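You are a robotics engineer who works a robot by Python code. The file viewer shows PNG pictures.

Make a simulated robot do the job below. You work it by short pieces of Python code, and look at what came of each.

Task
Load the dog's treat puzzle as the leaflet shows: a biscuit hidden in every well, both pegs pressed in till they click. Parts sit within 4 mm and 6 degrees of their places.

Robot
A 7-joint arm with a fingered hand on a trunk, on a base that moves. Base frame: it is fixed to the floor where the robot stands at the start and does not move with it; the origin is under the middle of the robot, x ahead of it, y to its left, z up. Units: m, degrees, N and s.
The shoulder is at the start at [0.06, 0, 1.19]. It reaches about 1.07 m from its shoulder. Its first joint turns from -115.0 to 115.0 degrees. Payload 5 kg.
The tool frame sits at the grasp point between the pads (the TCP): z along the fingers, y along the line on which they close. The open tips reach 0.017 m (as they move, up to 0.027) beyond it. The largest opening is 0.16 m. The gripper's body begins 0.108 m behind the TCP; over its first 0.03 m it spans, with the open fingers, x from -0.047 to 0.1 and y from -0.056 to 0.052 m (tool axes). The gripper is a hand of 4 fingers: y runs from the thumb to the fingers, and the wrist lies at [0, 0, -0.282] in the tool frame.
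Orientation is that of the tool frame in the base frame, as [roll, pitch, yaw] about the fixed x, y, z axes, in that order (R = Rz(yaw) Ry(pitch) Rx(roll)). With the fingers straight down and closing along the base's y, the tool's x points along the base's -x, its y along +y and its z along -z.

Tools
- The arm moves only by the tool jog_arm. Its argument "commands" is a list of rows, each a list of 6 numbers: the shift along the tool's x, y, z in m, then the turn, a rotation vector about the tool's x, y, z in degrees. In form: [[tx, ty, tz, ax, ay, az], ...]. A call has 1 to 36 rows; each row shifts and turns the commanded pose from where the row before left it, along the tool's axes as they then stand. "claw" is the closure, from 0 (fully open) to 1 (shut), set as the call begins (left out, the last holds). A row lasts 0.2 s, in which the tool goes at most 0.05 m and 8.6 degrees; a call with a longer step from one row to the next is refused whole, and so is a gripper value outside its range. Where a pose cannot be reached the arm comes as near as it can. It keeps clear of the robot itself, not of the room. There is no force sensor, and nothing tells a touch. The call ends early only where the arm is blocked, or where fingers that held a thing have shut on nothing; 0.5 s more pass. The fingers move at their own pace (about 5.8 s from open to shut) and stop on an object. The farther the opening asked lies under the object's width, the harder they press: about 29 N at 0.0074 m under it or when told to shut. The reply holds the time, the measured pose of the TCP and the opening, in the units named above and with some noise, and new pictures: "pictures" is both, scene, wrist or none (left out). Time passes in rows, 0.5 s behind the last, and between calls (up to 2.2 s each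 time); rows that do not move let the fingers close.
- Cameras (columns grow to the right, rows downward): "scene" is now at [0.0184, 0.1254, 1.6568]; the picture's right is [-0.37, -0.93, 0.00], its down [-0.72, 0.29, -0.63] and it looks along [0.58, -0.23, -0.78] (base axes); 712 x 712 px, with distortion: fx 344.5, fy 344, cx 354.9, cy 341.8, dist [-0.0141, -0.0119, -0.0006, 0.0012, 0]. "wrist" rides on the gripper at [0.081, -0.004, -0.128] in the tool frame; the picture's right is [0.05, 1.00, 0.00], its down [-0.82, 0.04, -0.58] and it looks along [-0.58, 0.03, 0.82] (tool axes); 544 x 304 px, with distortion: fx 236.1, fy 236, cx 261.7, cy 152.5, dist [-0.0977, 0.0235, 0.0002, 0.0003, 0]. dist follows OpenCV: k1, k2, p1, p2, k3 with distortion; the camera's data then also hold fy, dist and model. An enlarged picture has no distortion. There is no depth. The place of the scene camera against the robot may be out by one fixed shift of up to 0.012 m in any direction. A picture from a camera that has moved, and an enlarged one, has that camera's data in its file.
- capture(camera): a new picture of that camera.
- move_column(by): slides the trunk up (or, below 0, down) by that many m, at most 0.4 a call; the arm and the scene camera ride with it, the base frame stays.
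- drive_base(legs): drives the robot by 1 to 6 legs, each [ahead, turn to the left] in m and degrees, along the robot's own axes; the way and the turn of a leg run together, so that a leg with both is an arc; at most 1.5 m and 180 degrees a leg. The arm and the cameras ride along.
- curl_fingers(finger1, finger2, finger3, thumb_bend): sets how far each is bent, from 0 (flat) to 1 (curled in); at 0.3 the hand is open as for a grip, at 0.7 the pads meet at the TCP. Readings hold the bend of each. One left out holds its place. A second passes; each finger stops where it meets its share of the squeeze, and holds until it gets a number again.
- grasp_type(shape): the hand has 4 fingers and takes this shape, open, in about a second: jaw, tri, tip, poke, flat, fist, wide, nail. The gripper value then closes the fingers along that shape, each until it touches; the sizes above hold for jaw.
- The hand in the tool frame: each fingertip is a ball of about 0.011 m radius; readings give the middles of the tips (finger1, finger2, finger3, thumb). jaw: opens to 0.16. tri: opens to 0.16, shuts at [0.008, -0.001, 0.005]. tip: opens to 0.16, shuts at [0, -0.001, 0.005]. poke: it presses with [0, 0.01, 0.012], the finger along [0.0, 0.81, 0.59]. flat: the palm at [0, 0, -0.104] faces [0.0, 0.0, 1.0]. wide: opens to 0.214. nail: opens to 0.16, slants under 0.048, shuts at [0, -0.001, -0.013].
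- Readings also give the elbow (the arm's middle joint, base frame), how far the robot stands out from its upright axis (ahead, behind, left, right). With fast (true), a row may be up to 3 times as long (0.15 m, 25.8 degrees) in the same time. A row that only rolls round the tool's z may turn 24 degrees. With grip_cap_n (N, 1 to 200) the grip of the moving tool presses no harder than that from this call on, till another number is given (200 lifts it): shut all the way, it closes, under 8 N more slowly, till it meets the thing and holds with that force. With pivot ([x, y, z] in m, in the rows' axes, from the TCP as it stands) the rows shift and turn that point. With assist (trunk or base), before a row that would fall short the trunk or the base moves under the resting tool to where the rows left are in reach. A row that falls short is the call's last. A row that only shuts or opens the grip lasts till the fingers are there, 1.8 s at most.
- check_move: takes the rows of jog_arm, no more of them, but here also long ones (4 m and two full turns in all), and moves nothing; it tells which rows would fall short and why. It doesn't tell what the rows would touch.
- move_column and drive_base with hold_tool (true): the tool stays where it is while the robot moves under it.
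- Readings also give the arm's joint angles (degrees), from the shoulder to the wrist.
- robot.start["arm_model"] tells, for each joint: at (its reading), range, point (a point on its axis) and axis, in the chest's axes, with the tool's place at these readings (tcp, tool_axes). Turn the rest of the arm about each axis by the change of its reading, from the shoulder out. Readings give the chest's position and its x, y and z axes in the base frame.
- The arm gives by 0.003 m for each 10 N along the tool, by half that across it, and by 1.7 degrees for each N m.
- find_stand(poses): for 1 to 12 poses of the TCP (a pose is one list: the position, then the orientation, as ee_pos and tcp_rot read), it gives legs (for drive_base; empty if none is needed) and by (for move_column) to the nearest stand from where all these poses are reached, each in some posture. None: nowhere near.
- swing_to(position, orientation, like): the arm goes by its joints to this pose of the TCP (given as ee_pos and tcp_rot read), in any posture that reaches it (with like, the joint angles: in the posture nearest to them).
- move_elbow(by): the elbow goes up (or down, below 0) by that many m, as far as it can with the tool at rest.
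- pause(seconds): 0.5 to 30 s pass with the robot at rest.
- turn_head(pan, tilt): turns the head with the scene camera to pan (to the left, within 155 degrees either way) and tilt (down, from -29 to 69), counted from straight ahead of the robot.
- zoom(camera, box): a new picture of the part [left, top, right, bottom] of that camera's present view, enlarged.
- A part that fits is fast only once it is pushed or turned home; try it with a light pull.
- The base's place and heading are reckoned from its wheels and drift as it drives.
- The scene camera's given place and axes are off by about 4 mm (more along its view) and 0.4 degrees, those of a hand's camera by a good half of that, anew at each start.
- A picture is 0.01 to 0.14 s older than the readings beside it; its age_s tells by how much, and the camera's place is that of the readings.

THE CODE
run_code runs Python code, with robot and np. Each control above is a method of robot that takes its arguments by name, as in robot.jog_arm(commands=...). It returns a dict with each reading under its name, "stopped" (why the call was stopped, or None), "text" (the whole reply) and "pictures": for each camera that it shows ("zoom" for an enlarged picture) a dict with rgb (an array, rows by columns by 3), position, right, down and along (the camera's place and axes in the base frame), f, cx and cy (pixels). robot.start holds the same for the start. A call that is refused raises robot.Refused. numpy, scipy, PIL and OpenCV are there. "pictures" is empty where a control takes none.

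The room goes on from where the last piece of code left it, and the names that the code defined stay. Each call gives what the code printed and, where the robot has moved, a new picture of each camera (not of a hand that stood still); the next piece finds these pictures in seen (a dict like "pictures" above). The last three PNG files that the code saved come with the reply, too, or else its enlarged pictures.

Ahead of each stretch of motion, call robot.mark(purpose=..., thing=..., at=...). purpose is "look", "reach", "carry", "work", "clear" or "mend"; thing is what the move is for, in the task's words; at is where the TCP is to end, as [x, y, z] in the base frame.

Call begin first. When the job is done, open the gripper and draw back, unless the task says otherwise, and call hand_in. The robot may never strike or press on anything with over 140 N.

Request:
begin()

```text
The code runs in /workdir/runs/start0.
t: 0.0
ee_pos: [0.4011, -0.2686, 1.1029]
tcp_rot: [179.9, 0.0, -179.9]
opening: 0.1599
shape: jaw
bend: [0.3, 0.3, 0.3, 0.3]
fingertips: [[0.0302, 0.0903, 0.007], [0.0005, 0.0899, 0.0069], [-0.0295, 0.09, 0.0072], [-0.0002, -0.0929, 0.0047]]
joint angles: [40.5, 6.8, 2.3, 116.8, -18.4, 66.2, -146.0]
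elbow: [0.1265, -0.0522, 1.5685]
trunk travel left (down, up): [-0.799, 0.191]
robot x, y, heading: [-0.0006, -0.0021, 0.0]
stands out: [0.467, 0.302, 0.345, 0.377]
chest position: [-0.0, -0.0007, 1.1895]
chest axes: [[1.0, 0.0, 0.0], [0.0, 1.0, 0.0], [0.0, 0.0, 1.0]]
head pan, tilt: [-21.7, 51.1]
at 0 s; pictures: scene, wrist
```

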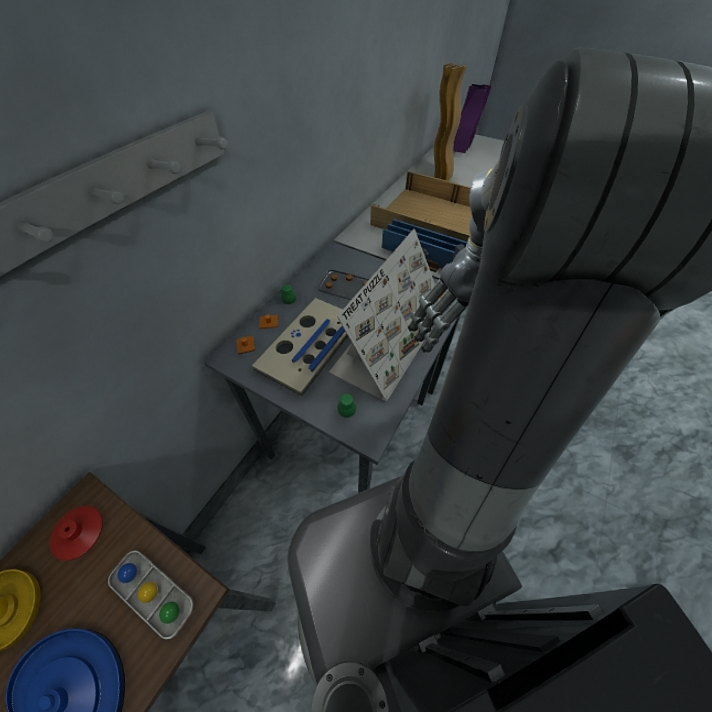

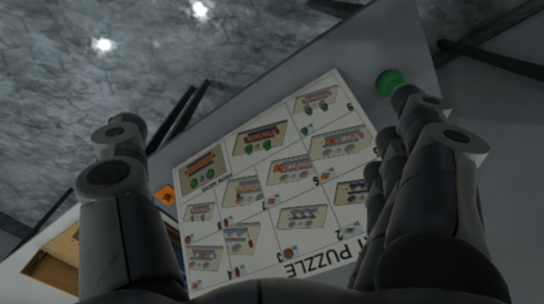

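```python
import json
print({k:(v if k not in('pictures','text') else None) for k,v in robot.start.items()})
for k,v in robot.start['pictures'].items():
    print(k,{a:b for a,b in v.items() if a!='rgb'})
r=robot.zoom(camera='scene',box=[320,220,460,410])
r=robot.zoom(camera='scene',box=[220,255,380,415])
r=robot.zoom(camera='wrist',box=[160,60,400,304])
```

```text
{'stopped': None, 'text': None, 't': 0.0, 'ee_pos': [0.4011, -0.2686, 1.1029], 'tcp_rot': [179.9, 0.0, -179.9], 'opening': 0.1599, 'shape': 'jaw', 'bend': [0.3, 0.3, 0.3, 0.3], 'fingertips': [[0.0302, 0.0903, 0.007], [0.0005, 0.0899, 0.0069], [-0.0295, 0.09, 0.0072], [-0.0002, -0.0929, 0.0047]], 'joint angles': [40.5, 6.8, 2.3, 116.8, -18.4, 66.2, -146.0], 'elbow': [0.1265, -0.0522, 1.5685], 'trunk travel left (down, up)': [-0.799, 0.191], 'robot x, y, heading': [-0.0006, -0.0021, 0.0], 'stands out': [0.467, 0.302, 0.345, 0.377], 'chest position': [-0.0, -0.0007, 1.1895], 'chest axes': [[1.0, 0.0, 0.0], [0.0, 1.0, 0.0], [0.0, 0.0, 1.0]], 'head pan, tilt': [-21.7, 51.1], 'pictures': None, 'arm_model': {'at': [40.47, 6.78, 2.32, 116.77, -18.41, 66.21, -146.03], 'range': [[-112.0, 112.0], [-18.0, 155.0], [-147.0, 147.0], [2.0, 147.0], [-164.0, 164.0], [-164.0, 164.0], [-172.0, 172.0]], 'point': [[0.06, 0.0, -0.0999], [0.06, 0.0, 0.0001], [0.0704, -0.0089, 0.1153], [0.1256, -0.0539, 0.3796], [0.2253, -0.132, 0.343], [0.4009, -0.2691, 0.1953], [0.4009, -0.2691, 0.1253]], 'axis': [[0.0, 0.0, -1.0], [0.649, 0.7608, 0.0], [0.0898, -0.0766, 0.993], [0.6179, 0.7863, 0.0048], [0.657, -0.5129, -0.5525], [0.7181, 0.4837, -0.5004], [-0.0001, -0.0002, -1.0]], 'slides': [False, False, False, False, False, False, False], 'tcp': [0.4009, -0.2692, -0.0864], 'tool_axes': [[-1.0, 0.0, 0.0001], [0.0, 1.0, -0.0002], [-0.0001, -0.0002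, -1.0]]}}
scene {'position': array([0.0184, 0.1254, 1.6568]), 'right': array([-0.3691, -0.9294,  0.    ]), 'down': array([-0.723 ,  0.2871, -0.6284]), 'along': array([ 0.5841, -0.2319, -0.7779]), 'f': 344.5, 'cx': 354.9, 'cy': 341.8, 'fy': 344.0, 'dist': array([-0.0141, -0.0119, -0.0006,  0.0012,  0.    ]), 'model': 'radial', 'age_s': 0.037}
wrist {'position': array([ 0.3203, -0.2741,  1.2319]), 'right': array([-0.0519,  0.9987,  0.001 ]), 'down': array([0.8148, 0.0417, 0.5782]), 'along': array([ 0.5775,  0.0308, -0.8159]), 'f': 236.1, 'cx': 261.7, 'cy': 152.5, 'fy': 236.0, 'dist': array([-0.0977,  0.0235,  0.0002,  0.0003,  0.    ]), 'model': 'radial', 'age_s': 0.037}
at 0 s; pictures: 002_zoom.png, 003_zoom.png, 004_zoom.png
```

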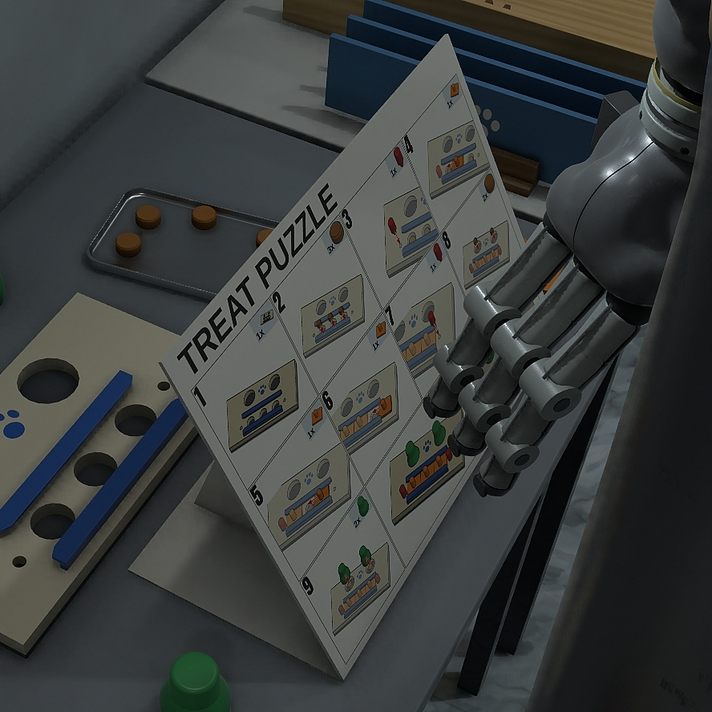

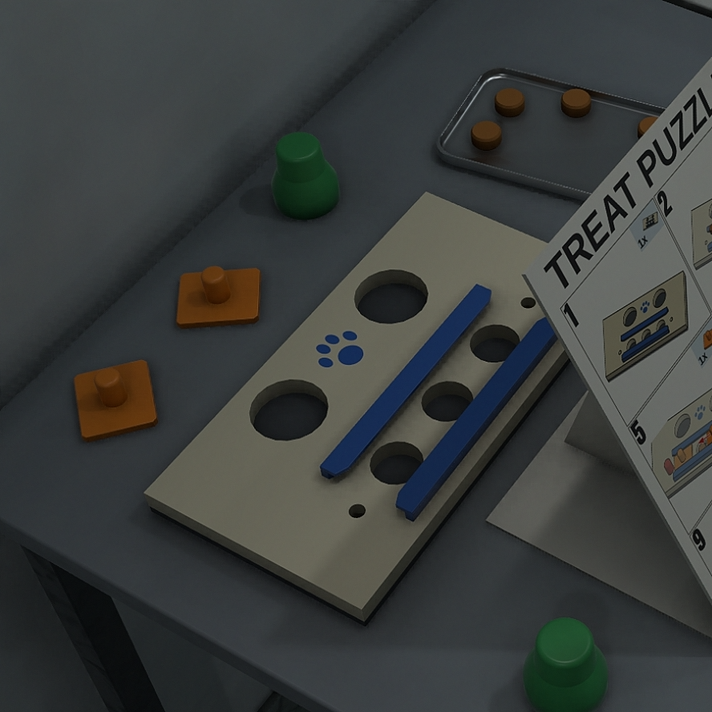

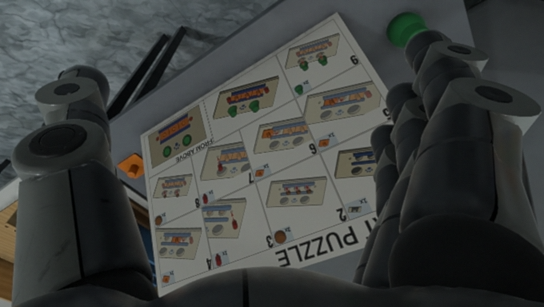

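```python
import cv2
from PIL import Image
def Z(cam,box):
    return robot.zoom(camera=cam,box=[float(b) for b in box])['pictures']['zoom']
p=Z('wrist',[170,200,270,300])
print({a:b for a,b in p.items() if a!='rgb'},p['rgb'].shape)
def proj(p,P):
    P=np.atleast_2d(np.array(P,float))-p['position']
    x=P@p['right'];y=P@p['down'];z=P@p['along']
    x=x/z;y=y/z
    if 'dist' in p and p['dist'] is not None:
        k1,k2,p1,p2,k3=p['dist'];r2=x*x+y*y
        rad=1+k1*r2+k2*r2**2+k3*r2**3
        x,y=x*rad+2*p1*x*y+p2*(r2+2*x*x),y*rad+p1*(r2+2*y*y)+2*p2*x*y
    return np.stack([p['f']*x+p['cx'],p.get('fy',p['f'])*y+p['cy']],1)
def ray(p,uv):
    uv=np.atleast_2d(np.array(uv,float))
    K=np.array([[p['f'],0,p['cx']],[0,p.get('fy',p['f']),p['cy']],[0,0,1]])
    d=p.get('dist'); d=np.zeros(5) if d is None else np.array(d,float)
    n=cv2.undistortPointsIter(uv.reshape(-1,1,2),K,d,None,None,(3,50,1e-9)).reshape(-1,2)
    D=n[:,:1]*p['right']+n[:,1:]*p['down']+p['along']
    return D/np.linalg.norm(D,axis=1,keepdims=True)
def onz(p,uv,z):
    D=ray(p,uv);t=(z-p['position'][2])/D[:,2]
    return p['position']+t[:,None]*D
def tri(obs):
    A=np.zeros((3,3));b=np.zeros(3)
    for p,uv in obs:
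        d=ray(p,uv)[0];M=np.eye(3)-np.outer(d,d);A+=M;b+=M@p['position']
    X=np.linalg.solve(A,b)
    res=[np.linalg.norm(np.cross(ray(p,uv)[0],X-p['position'])) for p,uv in obs]
    return X,np.round(res,4)
S0=robot.start['pictures']['scene'];W0=robot.start['pictures']['wrist']
def save(name,im,gamma=1.0,gain=1.0):
    im=np.clip(255*(np.clip(im.astype(float)*gain,0,255)/255)**gamma,0,255).astype(np.uint8)
    Image.fromarray(im).save(name)
np.set_printoptions(precision=4,suppress=True,linewidth=150)
ZL=Z('scene',[320,220,460,410]);ZB=Z('scene',[220,255,380,415]);WL=Z('wrist',[160,60,400,304])
print(tri([(ZL,[344,679]),(WL,[336,13])]))
# mosaic in the plane of the leaflet
tiles=[]
for y in range(60,304,42):
    for x in range(160,400,75):
        y0=min(y,304-51)
        tiles.append(Z('wrist',[x,y0,x+90,y0+50.3]))
def mosaic(tiles,virt,size):
    W,H=size
    u,v=np.meshgrid(np.arange(W),np.arange(H))
    D=((u.ravel()-virt['cx'])/virt['f'])[:,None]*virt['right']+((v.ravel()-virt['cy'])/virt['f'])[:,None]*virt['down']+virt['along']
    out=np.zeros((H,W,3));wt=np.zeros((H,W,1))
    for t in tiles:
        uv=proj(t,t['position']+D).astype(np.float32)
        mx=uv[:,0].reshape(H,W);my=uv[:,1].reshape(H,W)
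        h,w=t['rgb'].shape[:2]
        m=np.clip(np.minimum(np.minimum(mx,w-1-mx),np.minimum(my,h-1-my)),0,30)[...,None]
        out+=cv2.remap(t['rgb'],mx,my,cv2.INTER_CUBIC)*m;wt+=m
    return (out/np.maximum(wt,1e-6)).astype(np.uint8)
a=np.radians(180-28)
virt=dict(right=np.cos(a)*W0['right']+np.sin(a)*W0['down'],down=-np.sin(a)*W0['right']+np.cos(a)*W0['down'],along=W0['along'],f=1500,cx=750,cy=800)
m=mosaic(tiles,virt,(1500,1200))
save('leaf.png',m,gain=1.8)
```

```text
{'position': array([ 0.3203, -0.2741,  1.2319]), 'right': array([-0.0519,  0.9987,  0.001 ]), 'down': array([0.8148, 0.0417, 0.5782]), 'along': array([ 0.5775,  0.0308, -0.8159]), 'f': 673.8, 'cx': 397.5, 'cy': -136.3, 'age_s': 0.037} (307, 544, 3)
(array([ 0.4313, -0.1346,  0.797 ]), array([0.001, 0.001]))
at 0 s; pictures: leaf.png
```

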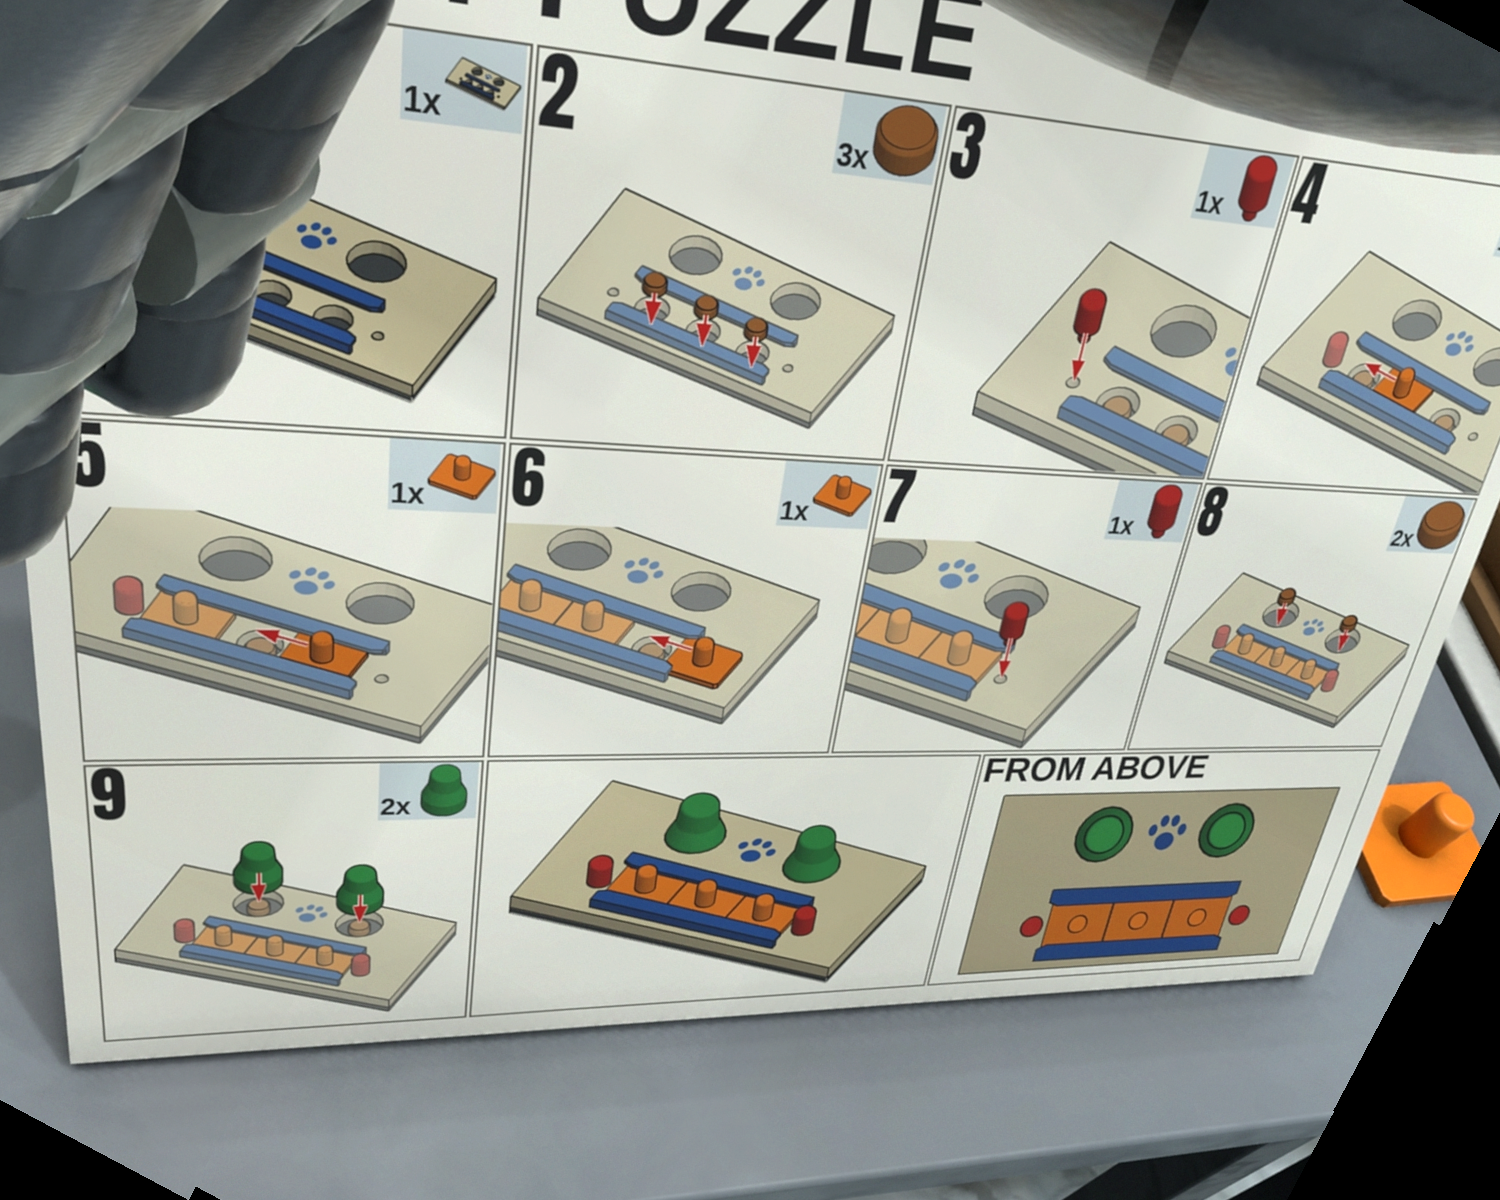

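```python
def scan(cam,box):
    x0,y0,x1,y1=box
    w,h=(118,118) if cam=='scene' else (90,50.3)
    Wm,Hm=(712,712) if cam=='scene' else (544,304)
    nx=max(1,int(np.ceil((x1-x0-w)/(w*0.85)))+1);ny=max(1,int(np.ceil((y1-y0-h)/(h*0.8)))+1)
    xs=np.linspace(x0,x1-w,nx) if nx>1 else [(x0+x1-w)/2]
    ys=np.linspace(y0,y1-h,ny) if ny>1 else [(y0+y1-h)/2]
    T=[]
    for y in ys:
        for x in xs:
            x=min(max(x,0),Wm-w);y=min(max(y,0),Hm-h-0.01)
            T.append(Z(cam,[x,y,x+w,y+h]))
    return T
def big(cam,box,scale=6):
    T=scan(cam,box)
    base=robot.capture(camera=cam)['pictures'][cam]
    x0,y0,x1,y1=box
    D=ray(base,[[x0,y0],[x1,y0],[x0,y1],[x1,y1]])
    n=np.stack([D@base['right']/(D@base['along']),D@base['down']/(D@base['along'])],1)
    f=base['f']*scale
    lo=n.min(0);hi=n.max(0)
    t=T[0]
    virt=dict(position=t['position'],right=t['right'],down=t['down'],along=t['along'],f=f,cx=-lo[0]*f,cy=-lo[1]*f)
    virt['rgb']=mosaic(T,virt,(int((hi[0]-lo[0])*f),int((hi[1]-lo[1])*f)))
    return virt
def ortho(p,c,z,half,res=0.0005,ang=0,grid=0.05):
    # picture up = direction ang (deg) in base frame
    n=int(2*half[0]/res);m=int(2*half[1]/res)
    a=np.radians(ang);up=np.array([np.cos(a),np.sin(a)]);rt=np.array([np.sin(a),-np.cos(a)])
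    u,v=np.meshgrid(np.arange(n),np.arange(m))
    XY=np.array(c)+((u.ravel()-n/2)*res)[:,None]*rt-((v.ravel()-m/2)*res)[:,None]*up
    uv=proj(p,np.c_[XY,np.full(len(XY),z)]).astype(np.float32)
    return cv2.remap(p['rgb'],uv[:,0].reshape(m,n),uv[:,1].reshape(m,n),cv2.INTER_CUBIC)
B0=big('scene',[200,220,470,470])
save('b0.png',B0['rgb'],gain=1.8)
print(B0['rgb'].shape)
BW0=big('wrist',[120,0,470,304],4)
save('bw0.png',BW0['rgb'],gain=1.8)
```

```text
(1513, 1630, 3)
at 0 s; pictures: b0.png, bw0.png
```

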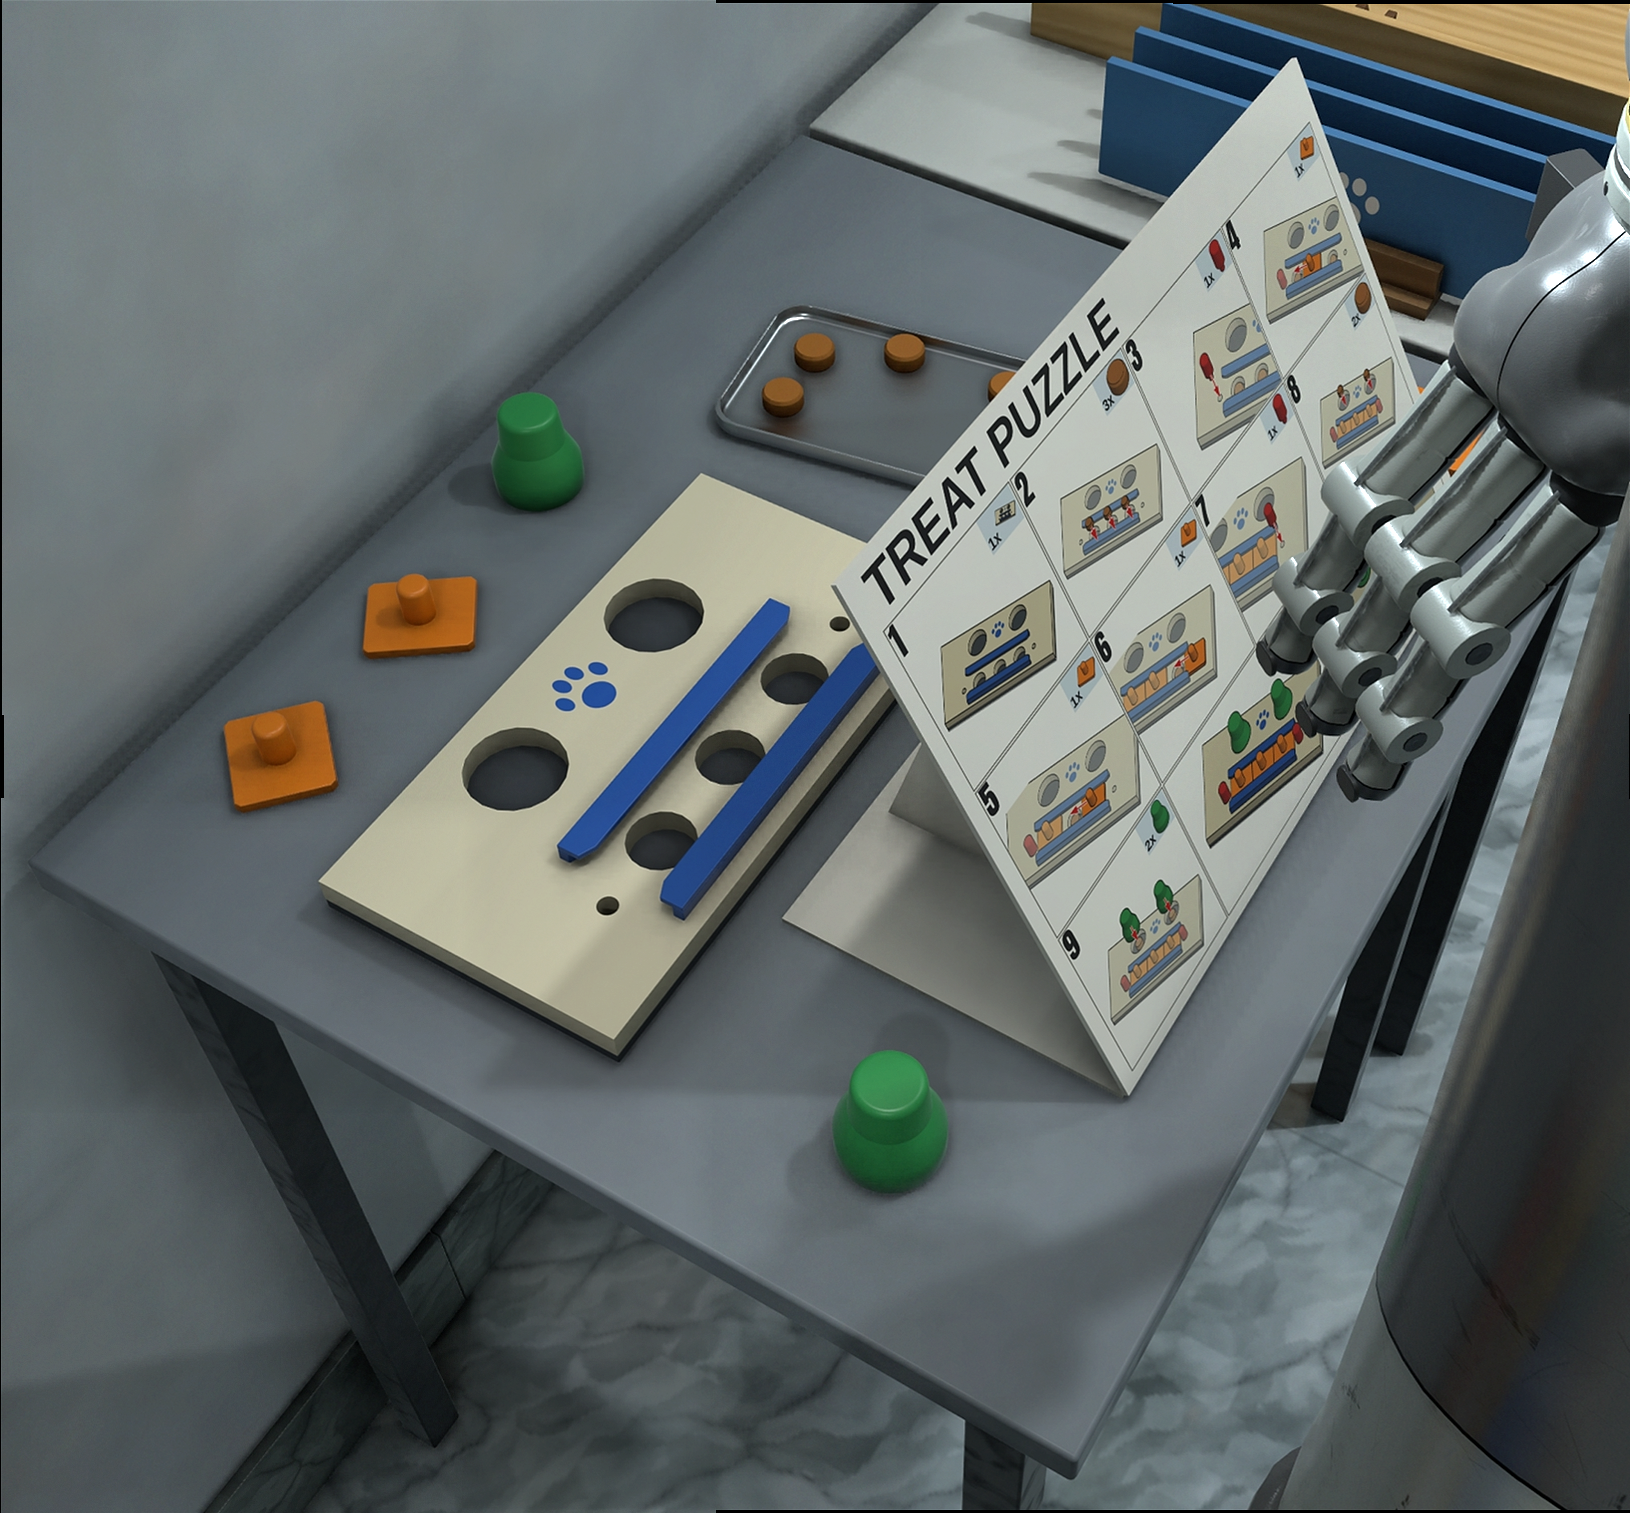

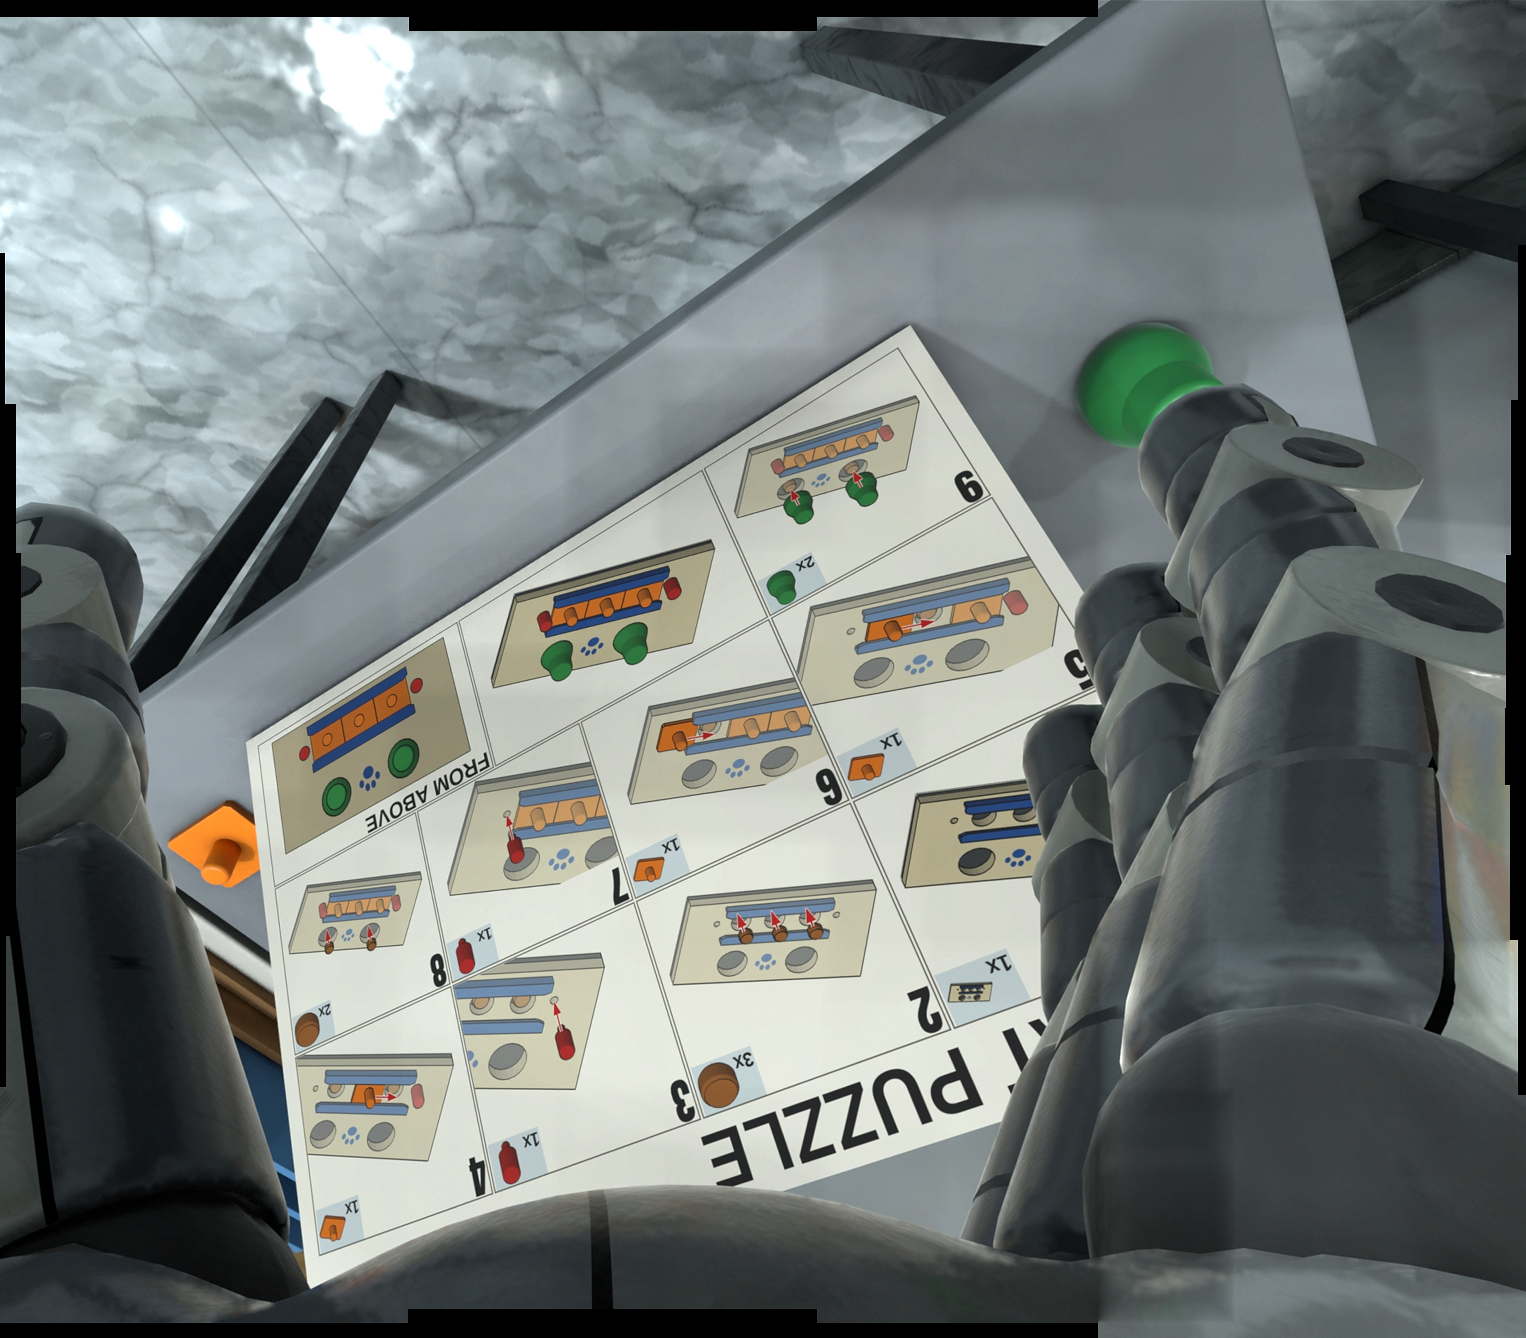

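```python
print('leaf BL',tri([(B0,[1128,1095]),(BW0,[911,325])]))
zt=0.797
pts={'table near-left':[1075,1468],'table far-left':[30,865],'table far right':[806,137],'leaf base back':[783,917],'cup1':[891,1150],'cup2':[539,480],'sl1':[280,757],'sl2':[420,618],'b1':[783,403],'b2':[815,358],'b3':[905,358],'b4':[1008,395],'tray NL':[716,420],'tray FL':[790,308]}
for k,v in pts.items(): print(k,onz(B0,v,zt))
for k,v in {'bd1':[319,882],'bd2':[615,1040],'bd3':[701,474],'hL':[607,906],'hR':[839,624],'w1':[662,840],'w2':[730,757],'w3':[795,679],'W1':[515,768],'W2':[654,615]}.items(): print(k,onz(B0,v,zt+0.02))
LBR=onz(BW0,[246,742],zt)[0];print('leaf BR',LBR)
print('sl3',onz(BW0,[225,843],zt))
print('table edge',onz(BW0,[[1135,0],[150,690],[180,890],[270,950]],zt))
# leaflet top corners: on plane through bottom edge
LBL=onz(B0,[1128,1095],zt)[0]
e=(LBR-LBL);print(np.linalg.norm(e),np.degrees(np.arctan2(e[1],e[0])));e/=np.linalg.norm(e)
for uv,P in (([833,587],LBL),([1296,58],LBR)):
    d=ray(B0,uv)[0];t=((P-B0['position'])@e)/(d@e);print(B0['position']+t*d)
print(onz(S0,[[90,473],[228,587],[150,712]],0.75))
save('o.png',ortho(S0,[0.4,0],zt,[1.2,1.0],res=0.002),gain=1.8)
```

```text
leaf BL (array([ 0.4299, -0.1334,  0.7987]), array([0.0005, 0.0005]))
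table near-left [[ 0.2794 -0.0397  0.797 ]]
table far-left [[0.7564 0.3297 0.797 ]]
table far right [[ 1.1981 -0.244   0.797 ]]
leaf base back [[ 0.5847 -0.0163  0.797 ]]
cup1 [[ 0.4445 -0.0206  0.797 ]]
cup2 [[0.9335 0.017  0.797 ]]
sl1 [[0.7797 0.1985 0.797 ]]
sl2 [[0.8505 0.1073 0.797 ]]
b1 [[ 0.944  -0.1398  0.797 ]]
b2 [[ 0.9762 -0.172   0.797 ]]
b3 [[ 0.9553 -0.2245  0.797 ]]
b4 [[ 0.8997 -0.2712  0.797 ]]
tray NL [[ 0.9446 -0.0968  0.797 ]]
tray FL [[ 1.0278 -0.1733  0.797 ]]
bd1 [[0.6759 0.1933 0.817 ]]
bd2 [[0.5352 0.0823 0.817 ]]
bd3 [[ 0.8823 -0.0694  0.817 ]]
hL [[0.6095 0.065  0.817 ]]
hR [[ 0.7423 -0.104   0.817 ]]
w1 [[0.6379 0.0283 0.817 ]]
w2 [[ 0.676  -0.0199  0.817 ]]
w3 [[ 0.7138 -0.0687  0.817 ]]
W1 [[0.71   0.0855 0.817 ]]
W2 [[ 0.7859 -0.012   0.817 ]]
leaf BR [ 0.69   -0.4711  0.797 ]
sl3 [[ 0.7761 -0.499   0.797 ]]
table edge [[ 0.3092 -0.0767  0.797 ]
 [ 0.654  -0.5193  0.797 ]
 [ 0.8226 -0.5375  0.797 ]
 [ 0.8828 -0.4867  0.797 ]]
0.4255795603085264 -52.3600189710066
[ 0.5502 -0.0415  1.0622]
[ 0.8063 -0.3814  1.0622]
[[0.5436 0.6665 0.75  ]
 [0.1642 0.3644 0.75  ]
 [0.0113 0.5424 0.75  ]]
at 0 s; pictures: o.png
```

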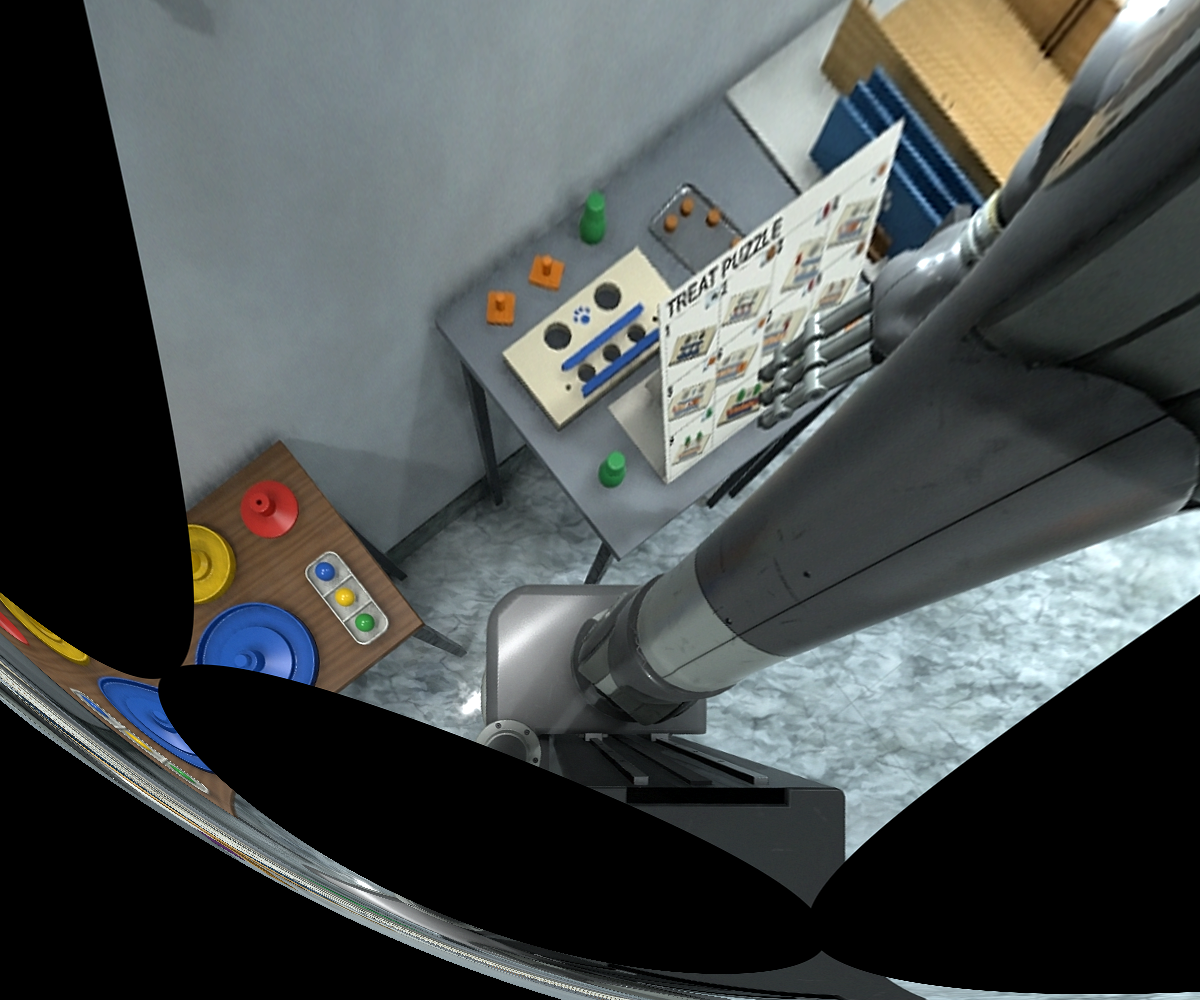

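```python
from scipy.spatial.transform import Rotation as Rot
O=np.array([0.2794,-0.0397,0]);aU=np.radians(-52.2)
U=np.array([np.cos(aU),np.sin(aU),0]);V=np.array([-np.sin(aU),np.cos(aU),0]);ZZ=np.array([0,0,1.])
def T2B(u,v,z=0): return O+u*U+v*V+z*ZZ
def B2T(P):
    P=np.array(P)-O
    return np.stack([P@U,P@V,P@ZZ],-1)
def Rdown(xdir_deg,tilt=0,tiltdir=None):
    # tool x points along xdir (table frame angle, from u to v); wrist leans toward tiltdir by tilt
    a=np.radians(xdir_deg);x=np.cos(a)*U+np.sin(a)*V;z=-ZZ;R=np.stack([x,np.cross(z,x),z],1)
    if tilt:
        b=np.radians(xdir_deg if tiltdir is None else tiltdir);d=np.cos(b)*U+np.sin(b)*V
        R=Rot.from_rotvec(np.cross(ZZ,d)*np.radians(tilt)).as_matrix()@R
    return R
def rpy(R): return Rot.from_matrix(R).as_euler('xyz',degrees=True)
def pose(P,R): return [float(x) for x in list(P)+list(rpy(R))]
for name,ps in {'all':[(0.49,0.465,0),(0.53,0.47,0),(0.356,0.55,0),(0.118,0.54,0),(0.667,0.11,0),(0.09,0.14,0),(0.12,0.325,0)],
 'tilt':[(0.49,0.465,0),(0.53,0.47,0),(0.356,0.55,15),(0.118,0.54,15),(0.667,0.11,0),(0.09,0.14,0),(0.12,0.325,0)],
 'bisc':[(0.53,0.47,0)],'cup':[(0.356,0.55,0)],'sl':[(0.234,0.54,0)]}.items():
    r=robot.find_stand(poses=[pose(T2B(u,v,0.82),Rdown(-90,t)) for u,v,t in ps]);print(name,r['text'])
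print(B2T(onz(B0,[[435,1445],[1342,1120],[1400,1055]],0)))
print(B2T(onz(BW0,[[805,45],[392,372],[330,400]],0)))
print('wall foot',B2T(onz(B0,[[245,1510],[550,1188]],0)))
p=Z('scene',[180,420,470,710]);save('a.png',p['rgb'],gain=2)
p=Z('scene',[420,420,710,710]);save('b.png',p['rgb'],gain=2)
```

```text
all legs: [[0.0, -50.2], [0.5858, 0.0], [0.0, 50.2]]
by: 0.0
tilt legs: [[0.0, -50.2], [0.5858, 0.0], [0.0, 50.2]]
by: 0.0
bisc legs: [[0.0, -50.2], [0.5858, 0.0], [0.0, 50.2]]
by: 0.0
cup legs: [[0.0, -50.2], [0.5858, 0.0], [0.0, 50.2]]
by: 0.0
sl legs: [[0.0, -50.2], [0.5858, 0.0], [0.0, 50.2]]
by: 0.0
[[0.0231 0.551  0.    ]
 [0.6659 0.0386 0.    ]
 [0.7544 0.0196 0.    ]]
[[0.056  0.0415 0.    ]
 [0.6664 0.0499 0.    ]
 [0.7592 0.0306 0.    ]]
wall foot [[-0.0938  0.6474  0.    ]
 [ 0.2519  0.6093  0.    ]]
at 0 s; pictures: scene, wrist, a.png, b.png
```

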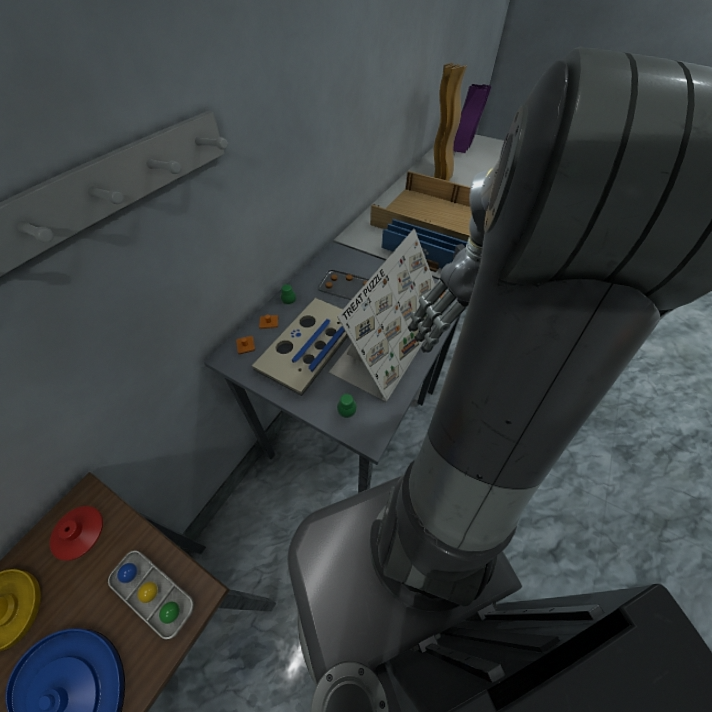

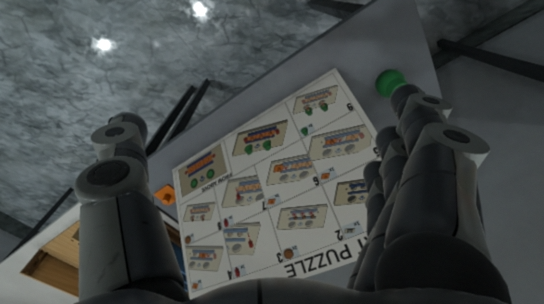

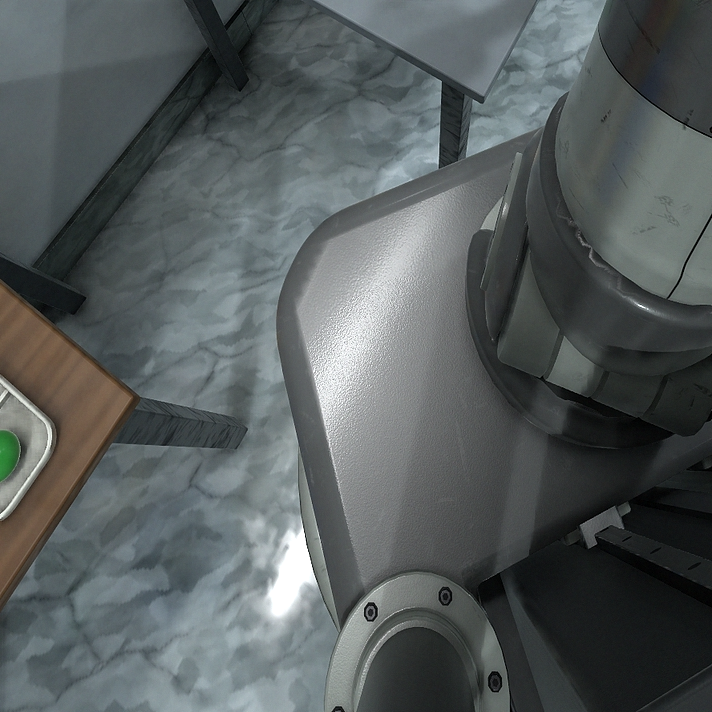

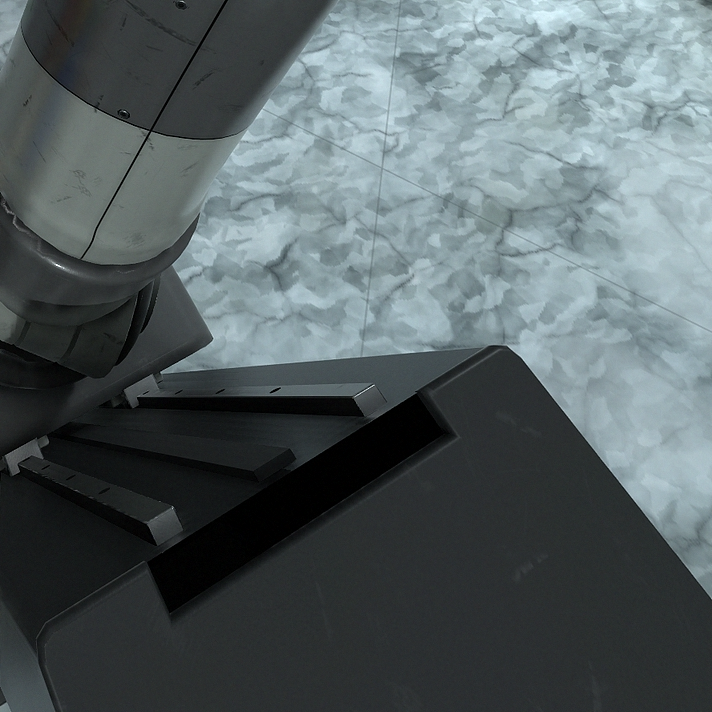

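```python
pa=Z('scene',[180,420,470,710])
for z in (0.1,0.2,0.3,0.4): print(z,onz(pa,[[299,460],[303,520],[316,575],[335,622]],z)[:,:2].round(3).tolist())
g=big('scene',[270,570,390,690]);save('a.png',g['rgb'],gain=2)
gw=big('wrist',[290,0,400,50]);save('b.png',gw['rgb'],gain=2.5)
gl=big('scene',[320,420,438,538]);save('c.png',gl['rgb'],gain=2.5)
print(B2T(onz(pa,[[243,440],[78,305]],0)))
```

```text
0.1 [[0.089, 0.316], [0.02, 0.329], [-0.043, 0.328], [-0.099, 0.317]]
0.2 [[0.085, 0.304], [0.02, 0.316], [-0.039, 0.315], [-0.091, 0.304]]
0.3 [[0.08, 0.291], [0.02, 0.303], [-0.036, 0.302], [-0.084, 0.292]]
0.4 [[0.076, 0.279], [0.02, 0.29], [-0.032, 0.289], [-0.076, 0.28]]
[[-0.4306  0.1742  0.    ]
 [-0.4316  0.5535  0.    ]]
at 0 s; pictures: a.png, b.png, c.png
```

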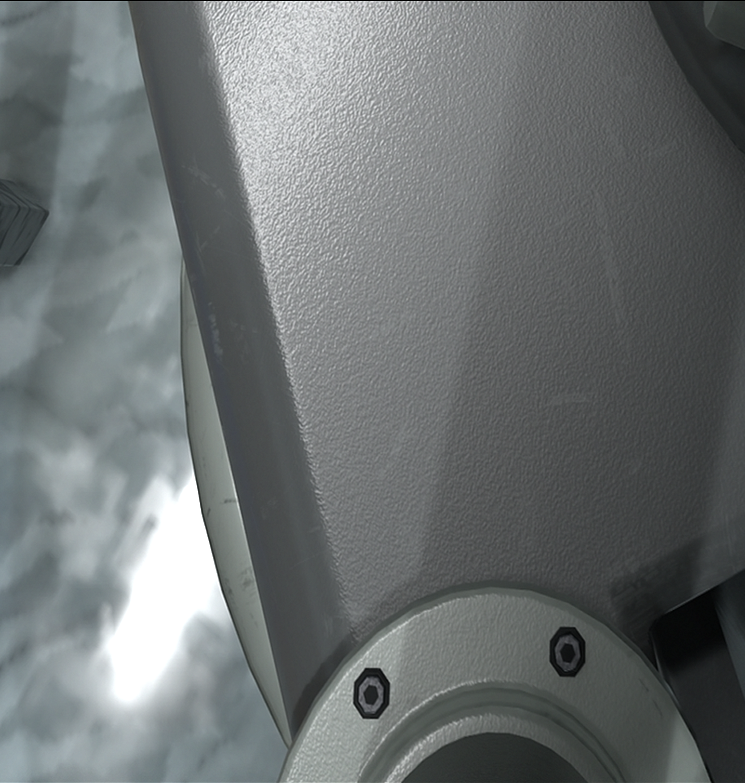

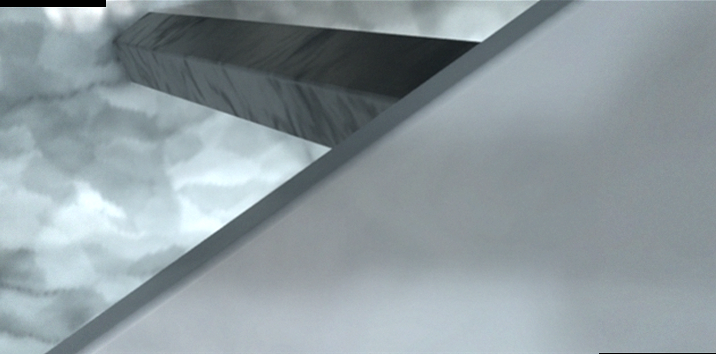

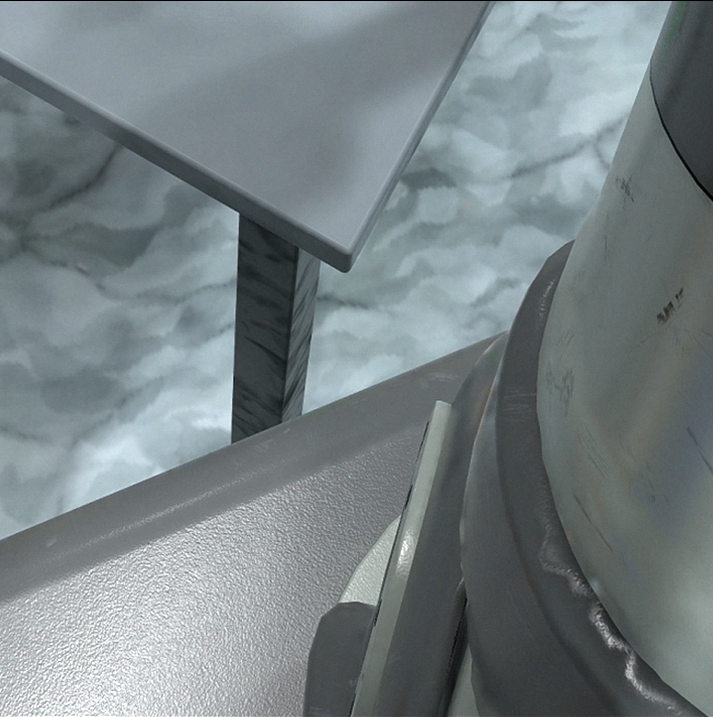

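```python
def onv(p,uv,v):
    D=ray(p,uv);t=((T2B(0,v)-p['position'])@V)/(D@V)
    return p['position']+t[:,None]*D
print('rack',B2T(onv(S0,[[212,112],[224,156],[0,205],[198,141]],0.62)))
robot.mark(purpose='look',thing='floor behind the robot, before backing off',at=[0.401,-0.269,1.103])
r=robot.turn_head(pan=150,tilt=60)
print(r['text'])
```

```text
rack [[ 0.3054  0.62    1.3879]
 [ 0.3053  0.62    1.2918]
 [-0.1509  0.62    1.3908]
 [ 0.2453  0.62    1.3465]]
t: 3.0
ee_pos: [0.4011, -0.2686, 1.1029]
tcp_rot: [179.9, 0.0, -179.9]
opening: 0.1599
shape: jaw
bend: [0.3, 0.3, 0.3, 0.3]
fingertips: [[0.0302, 0.0903, 0.007], [0.0005, 0.0899, 0.0069], [-0.0295, 0.09, 0.0072], [-0.0002, -0.0929, 0.0047]]
joint angles: [40.5, 6.8, 2.3, 116.8, -18.4, 66.2, -146.0]
elbow: [0.1265, -0.0522, 1.5685]
trunk travel left (down, up): [-0.799, 0.191]
robot x, y, heading: [-0.0006, -0.0021, 0.0]
stands out: [0.467, 0.302, 0.345, 0.377]
chest position: [-0.0, -0.0007, 1.1895]
chest axes: [[1.0, 0.0, 0.0], [0.0, 1.0, 0.0], [0.0, 0.0, 1.0]]
head pan, tilt: [150.1, 60.1]
at 3 s; pictures: scene, wrist
```

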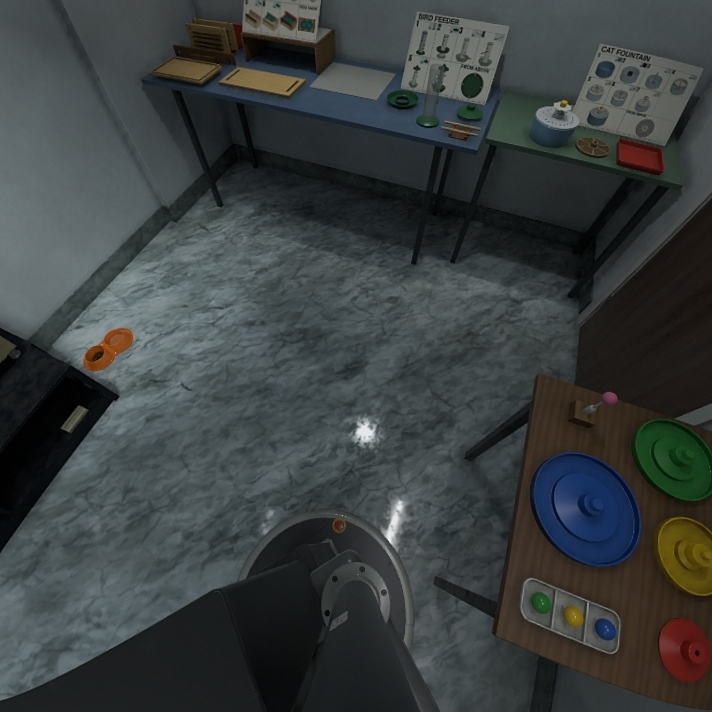

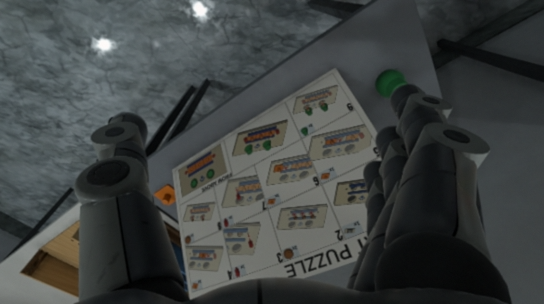

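```python
S1=seen['scene'];last=r
def vis(p,P):
    uv=proj(p,P);d=(P-p['position']);z=d@p['along']
    return (z>0)&(np.abs(d@p['right']/z)<1.08)&(np.abs(d@p['down']/z)<1.08)
c=T2B(0,-0.4)[:2];res=0.003
a0=ortho(S0,c,0,[1.5,1.5],res,37.8);a1=ortho(S1,c,0,[1.5,1.5],res,37.8)
uu,vv=np.meshgrid((np.arange(1000)-500)*res,-0.4-(np.arange(1000)-500)*res)
PP=O+uu.reshape(-1,1)*U+vv.reshape(-1,1)*V
a0=a0*vis(S0,PP).reshape(1000,1000,1);a1=a1*vis(S1,PP).reshape(1000,1000,1)
m=np.maximum(a0,a1).astype(np.uint8).copy()
def px(u,v): return (int(500+u/res),int(500-(v+0.4)/res))
legs=[[-0.13,-75],[0.42,0],[0.21*np.radians(112.8),112.8]]
u,v,_=B2T([-0.0006,-0.0021,0]);h=np.radians(52.2);dm=[]
for L,A in legs:
    for i in range(40):
        h+=np.radians(A)/80;u+=L/40*np.cos(h);v+=L/40*np.sin(h);h+=np.radians(A)/80
        dm.append(min(np.hypot(u-a,v-0.025) for a in(0.03,0.05,0.065,0.655)))
        if i%8==7:
            cv2.circle(m,px(u,v),int(0.3/res),(255,0,0),1)
            cv2.circle(m,px(u+0.4*np.cos(h)+0.27*np.sin(h),v+0.4*np.sin(h)-0.27*np.cos(h)),int(0.11/res),(0,255,0),1)
print(u,v,np.degrees(h),np.round(dm[::5],3))
save('a.png',m,gain=1.8)
```

```text
0.3603035580487231 -0.19802846986997635 90.00000000000011 [0.325 0.341 0.357 0.373 0.387 0.401 0.413 0.424 0.426 0.402 0.384 0.373 0.369 0.372 0.383 0.4   0.421 0.437 0.446 0.449 0.445 0.434 0.417 0.393]
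at 3 s; pictures: a.png
```

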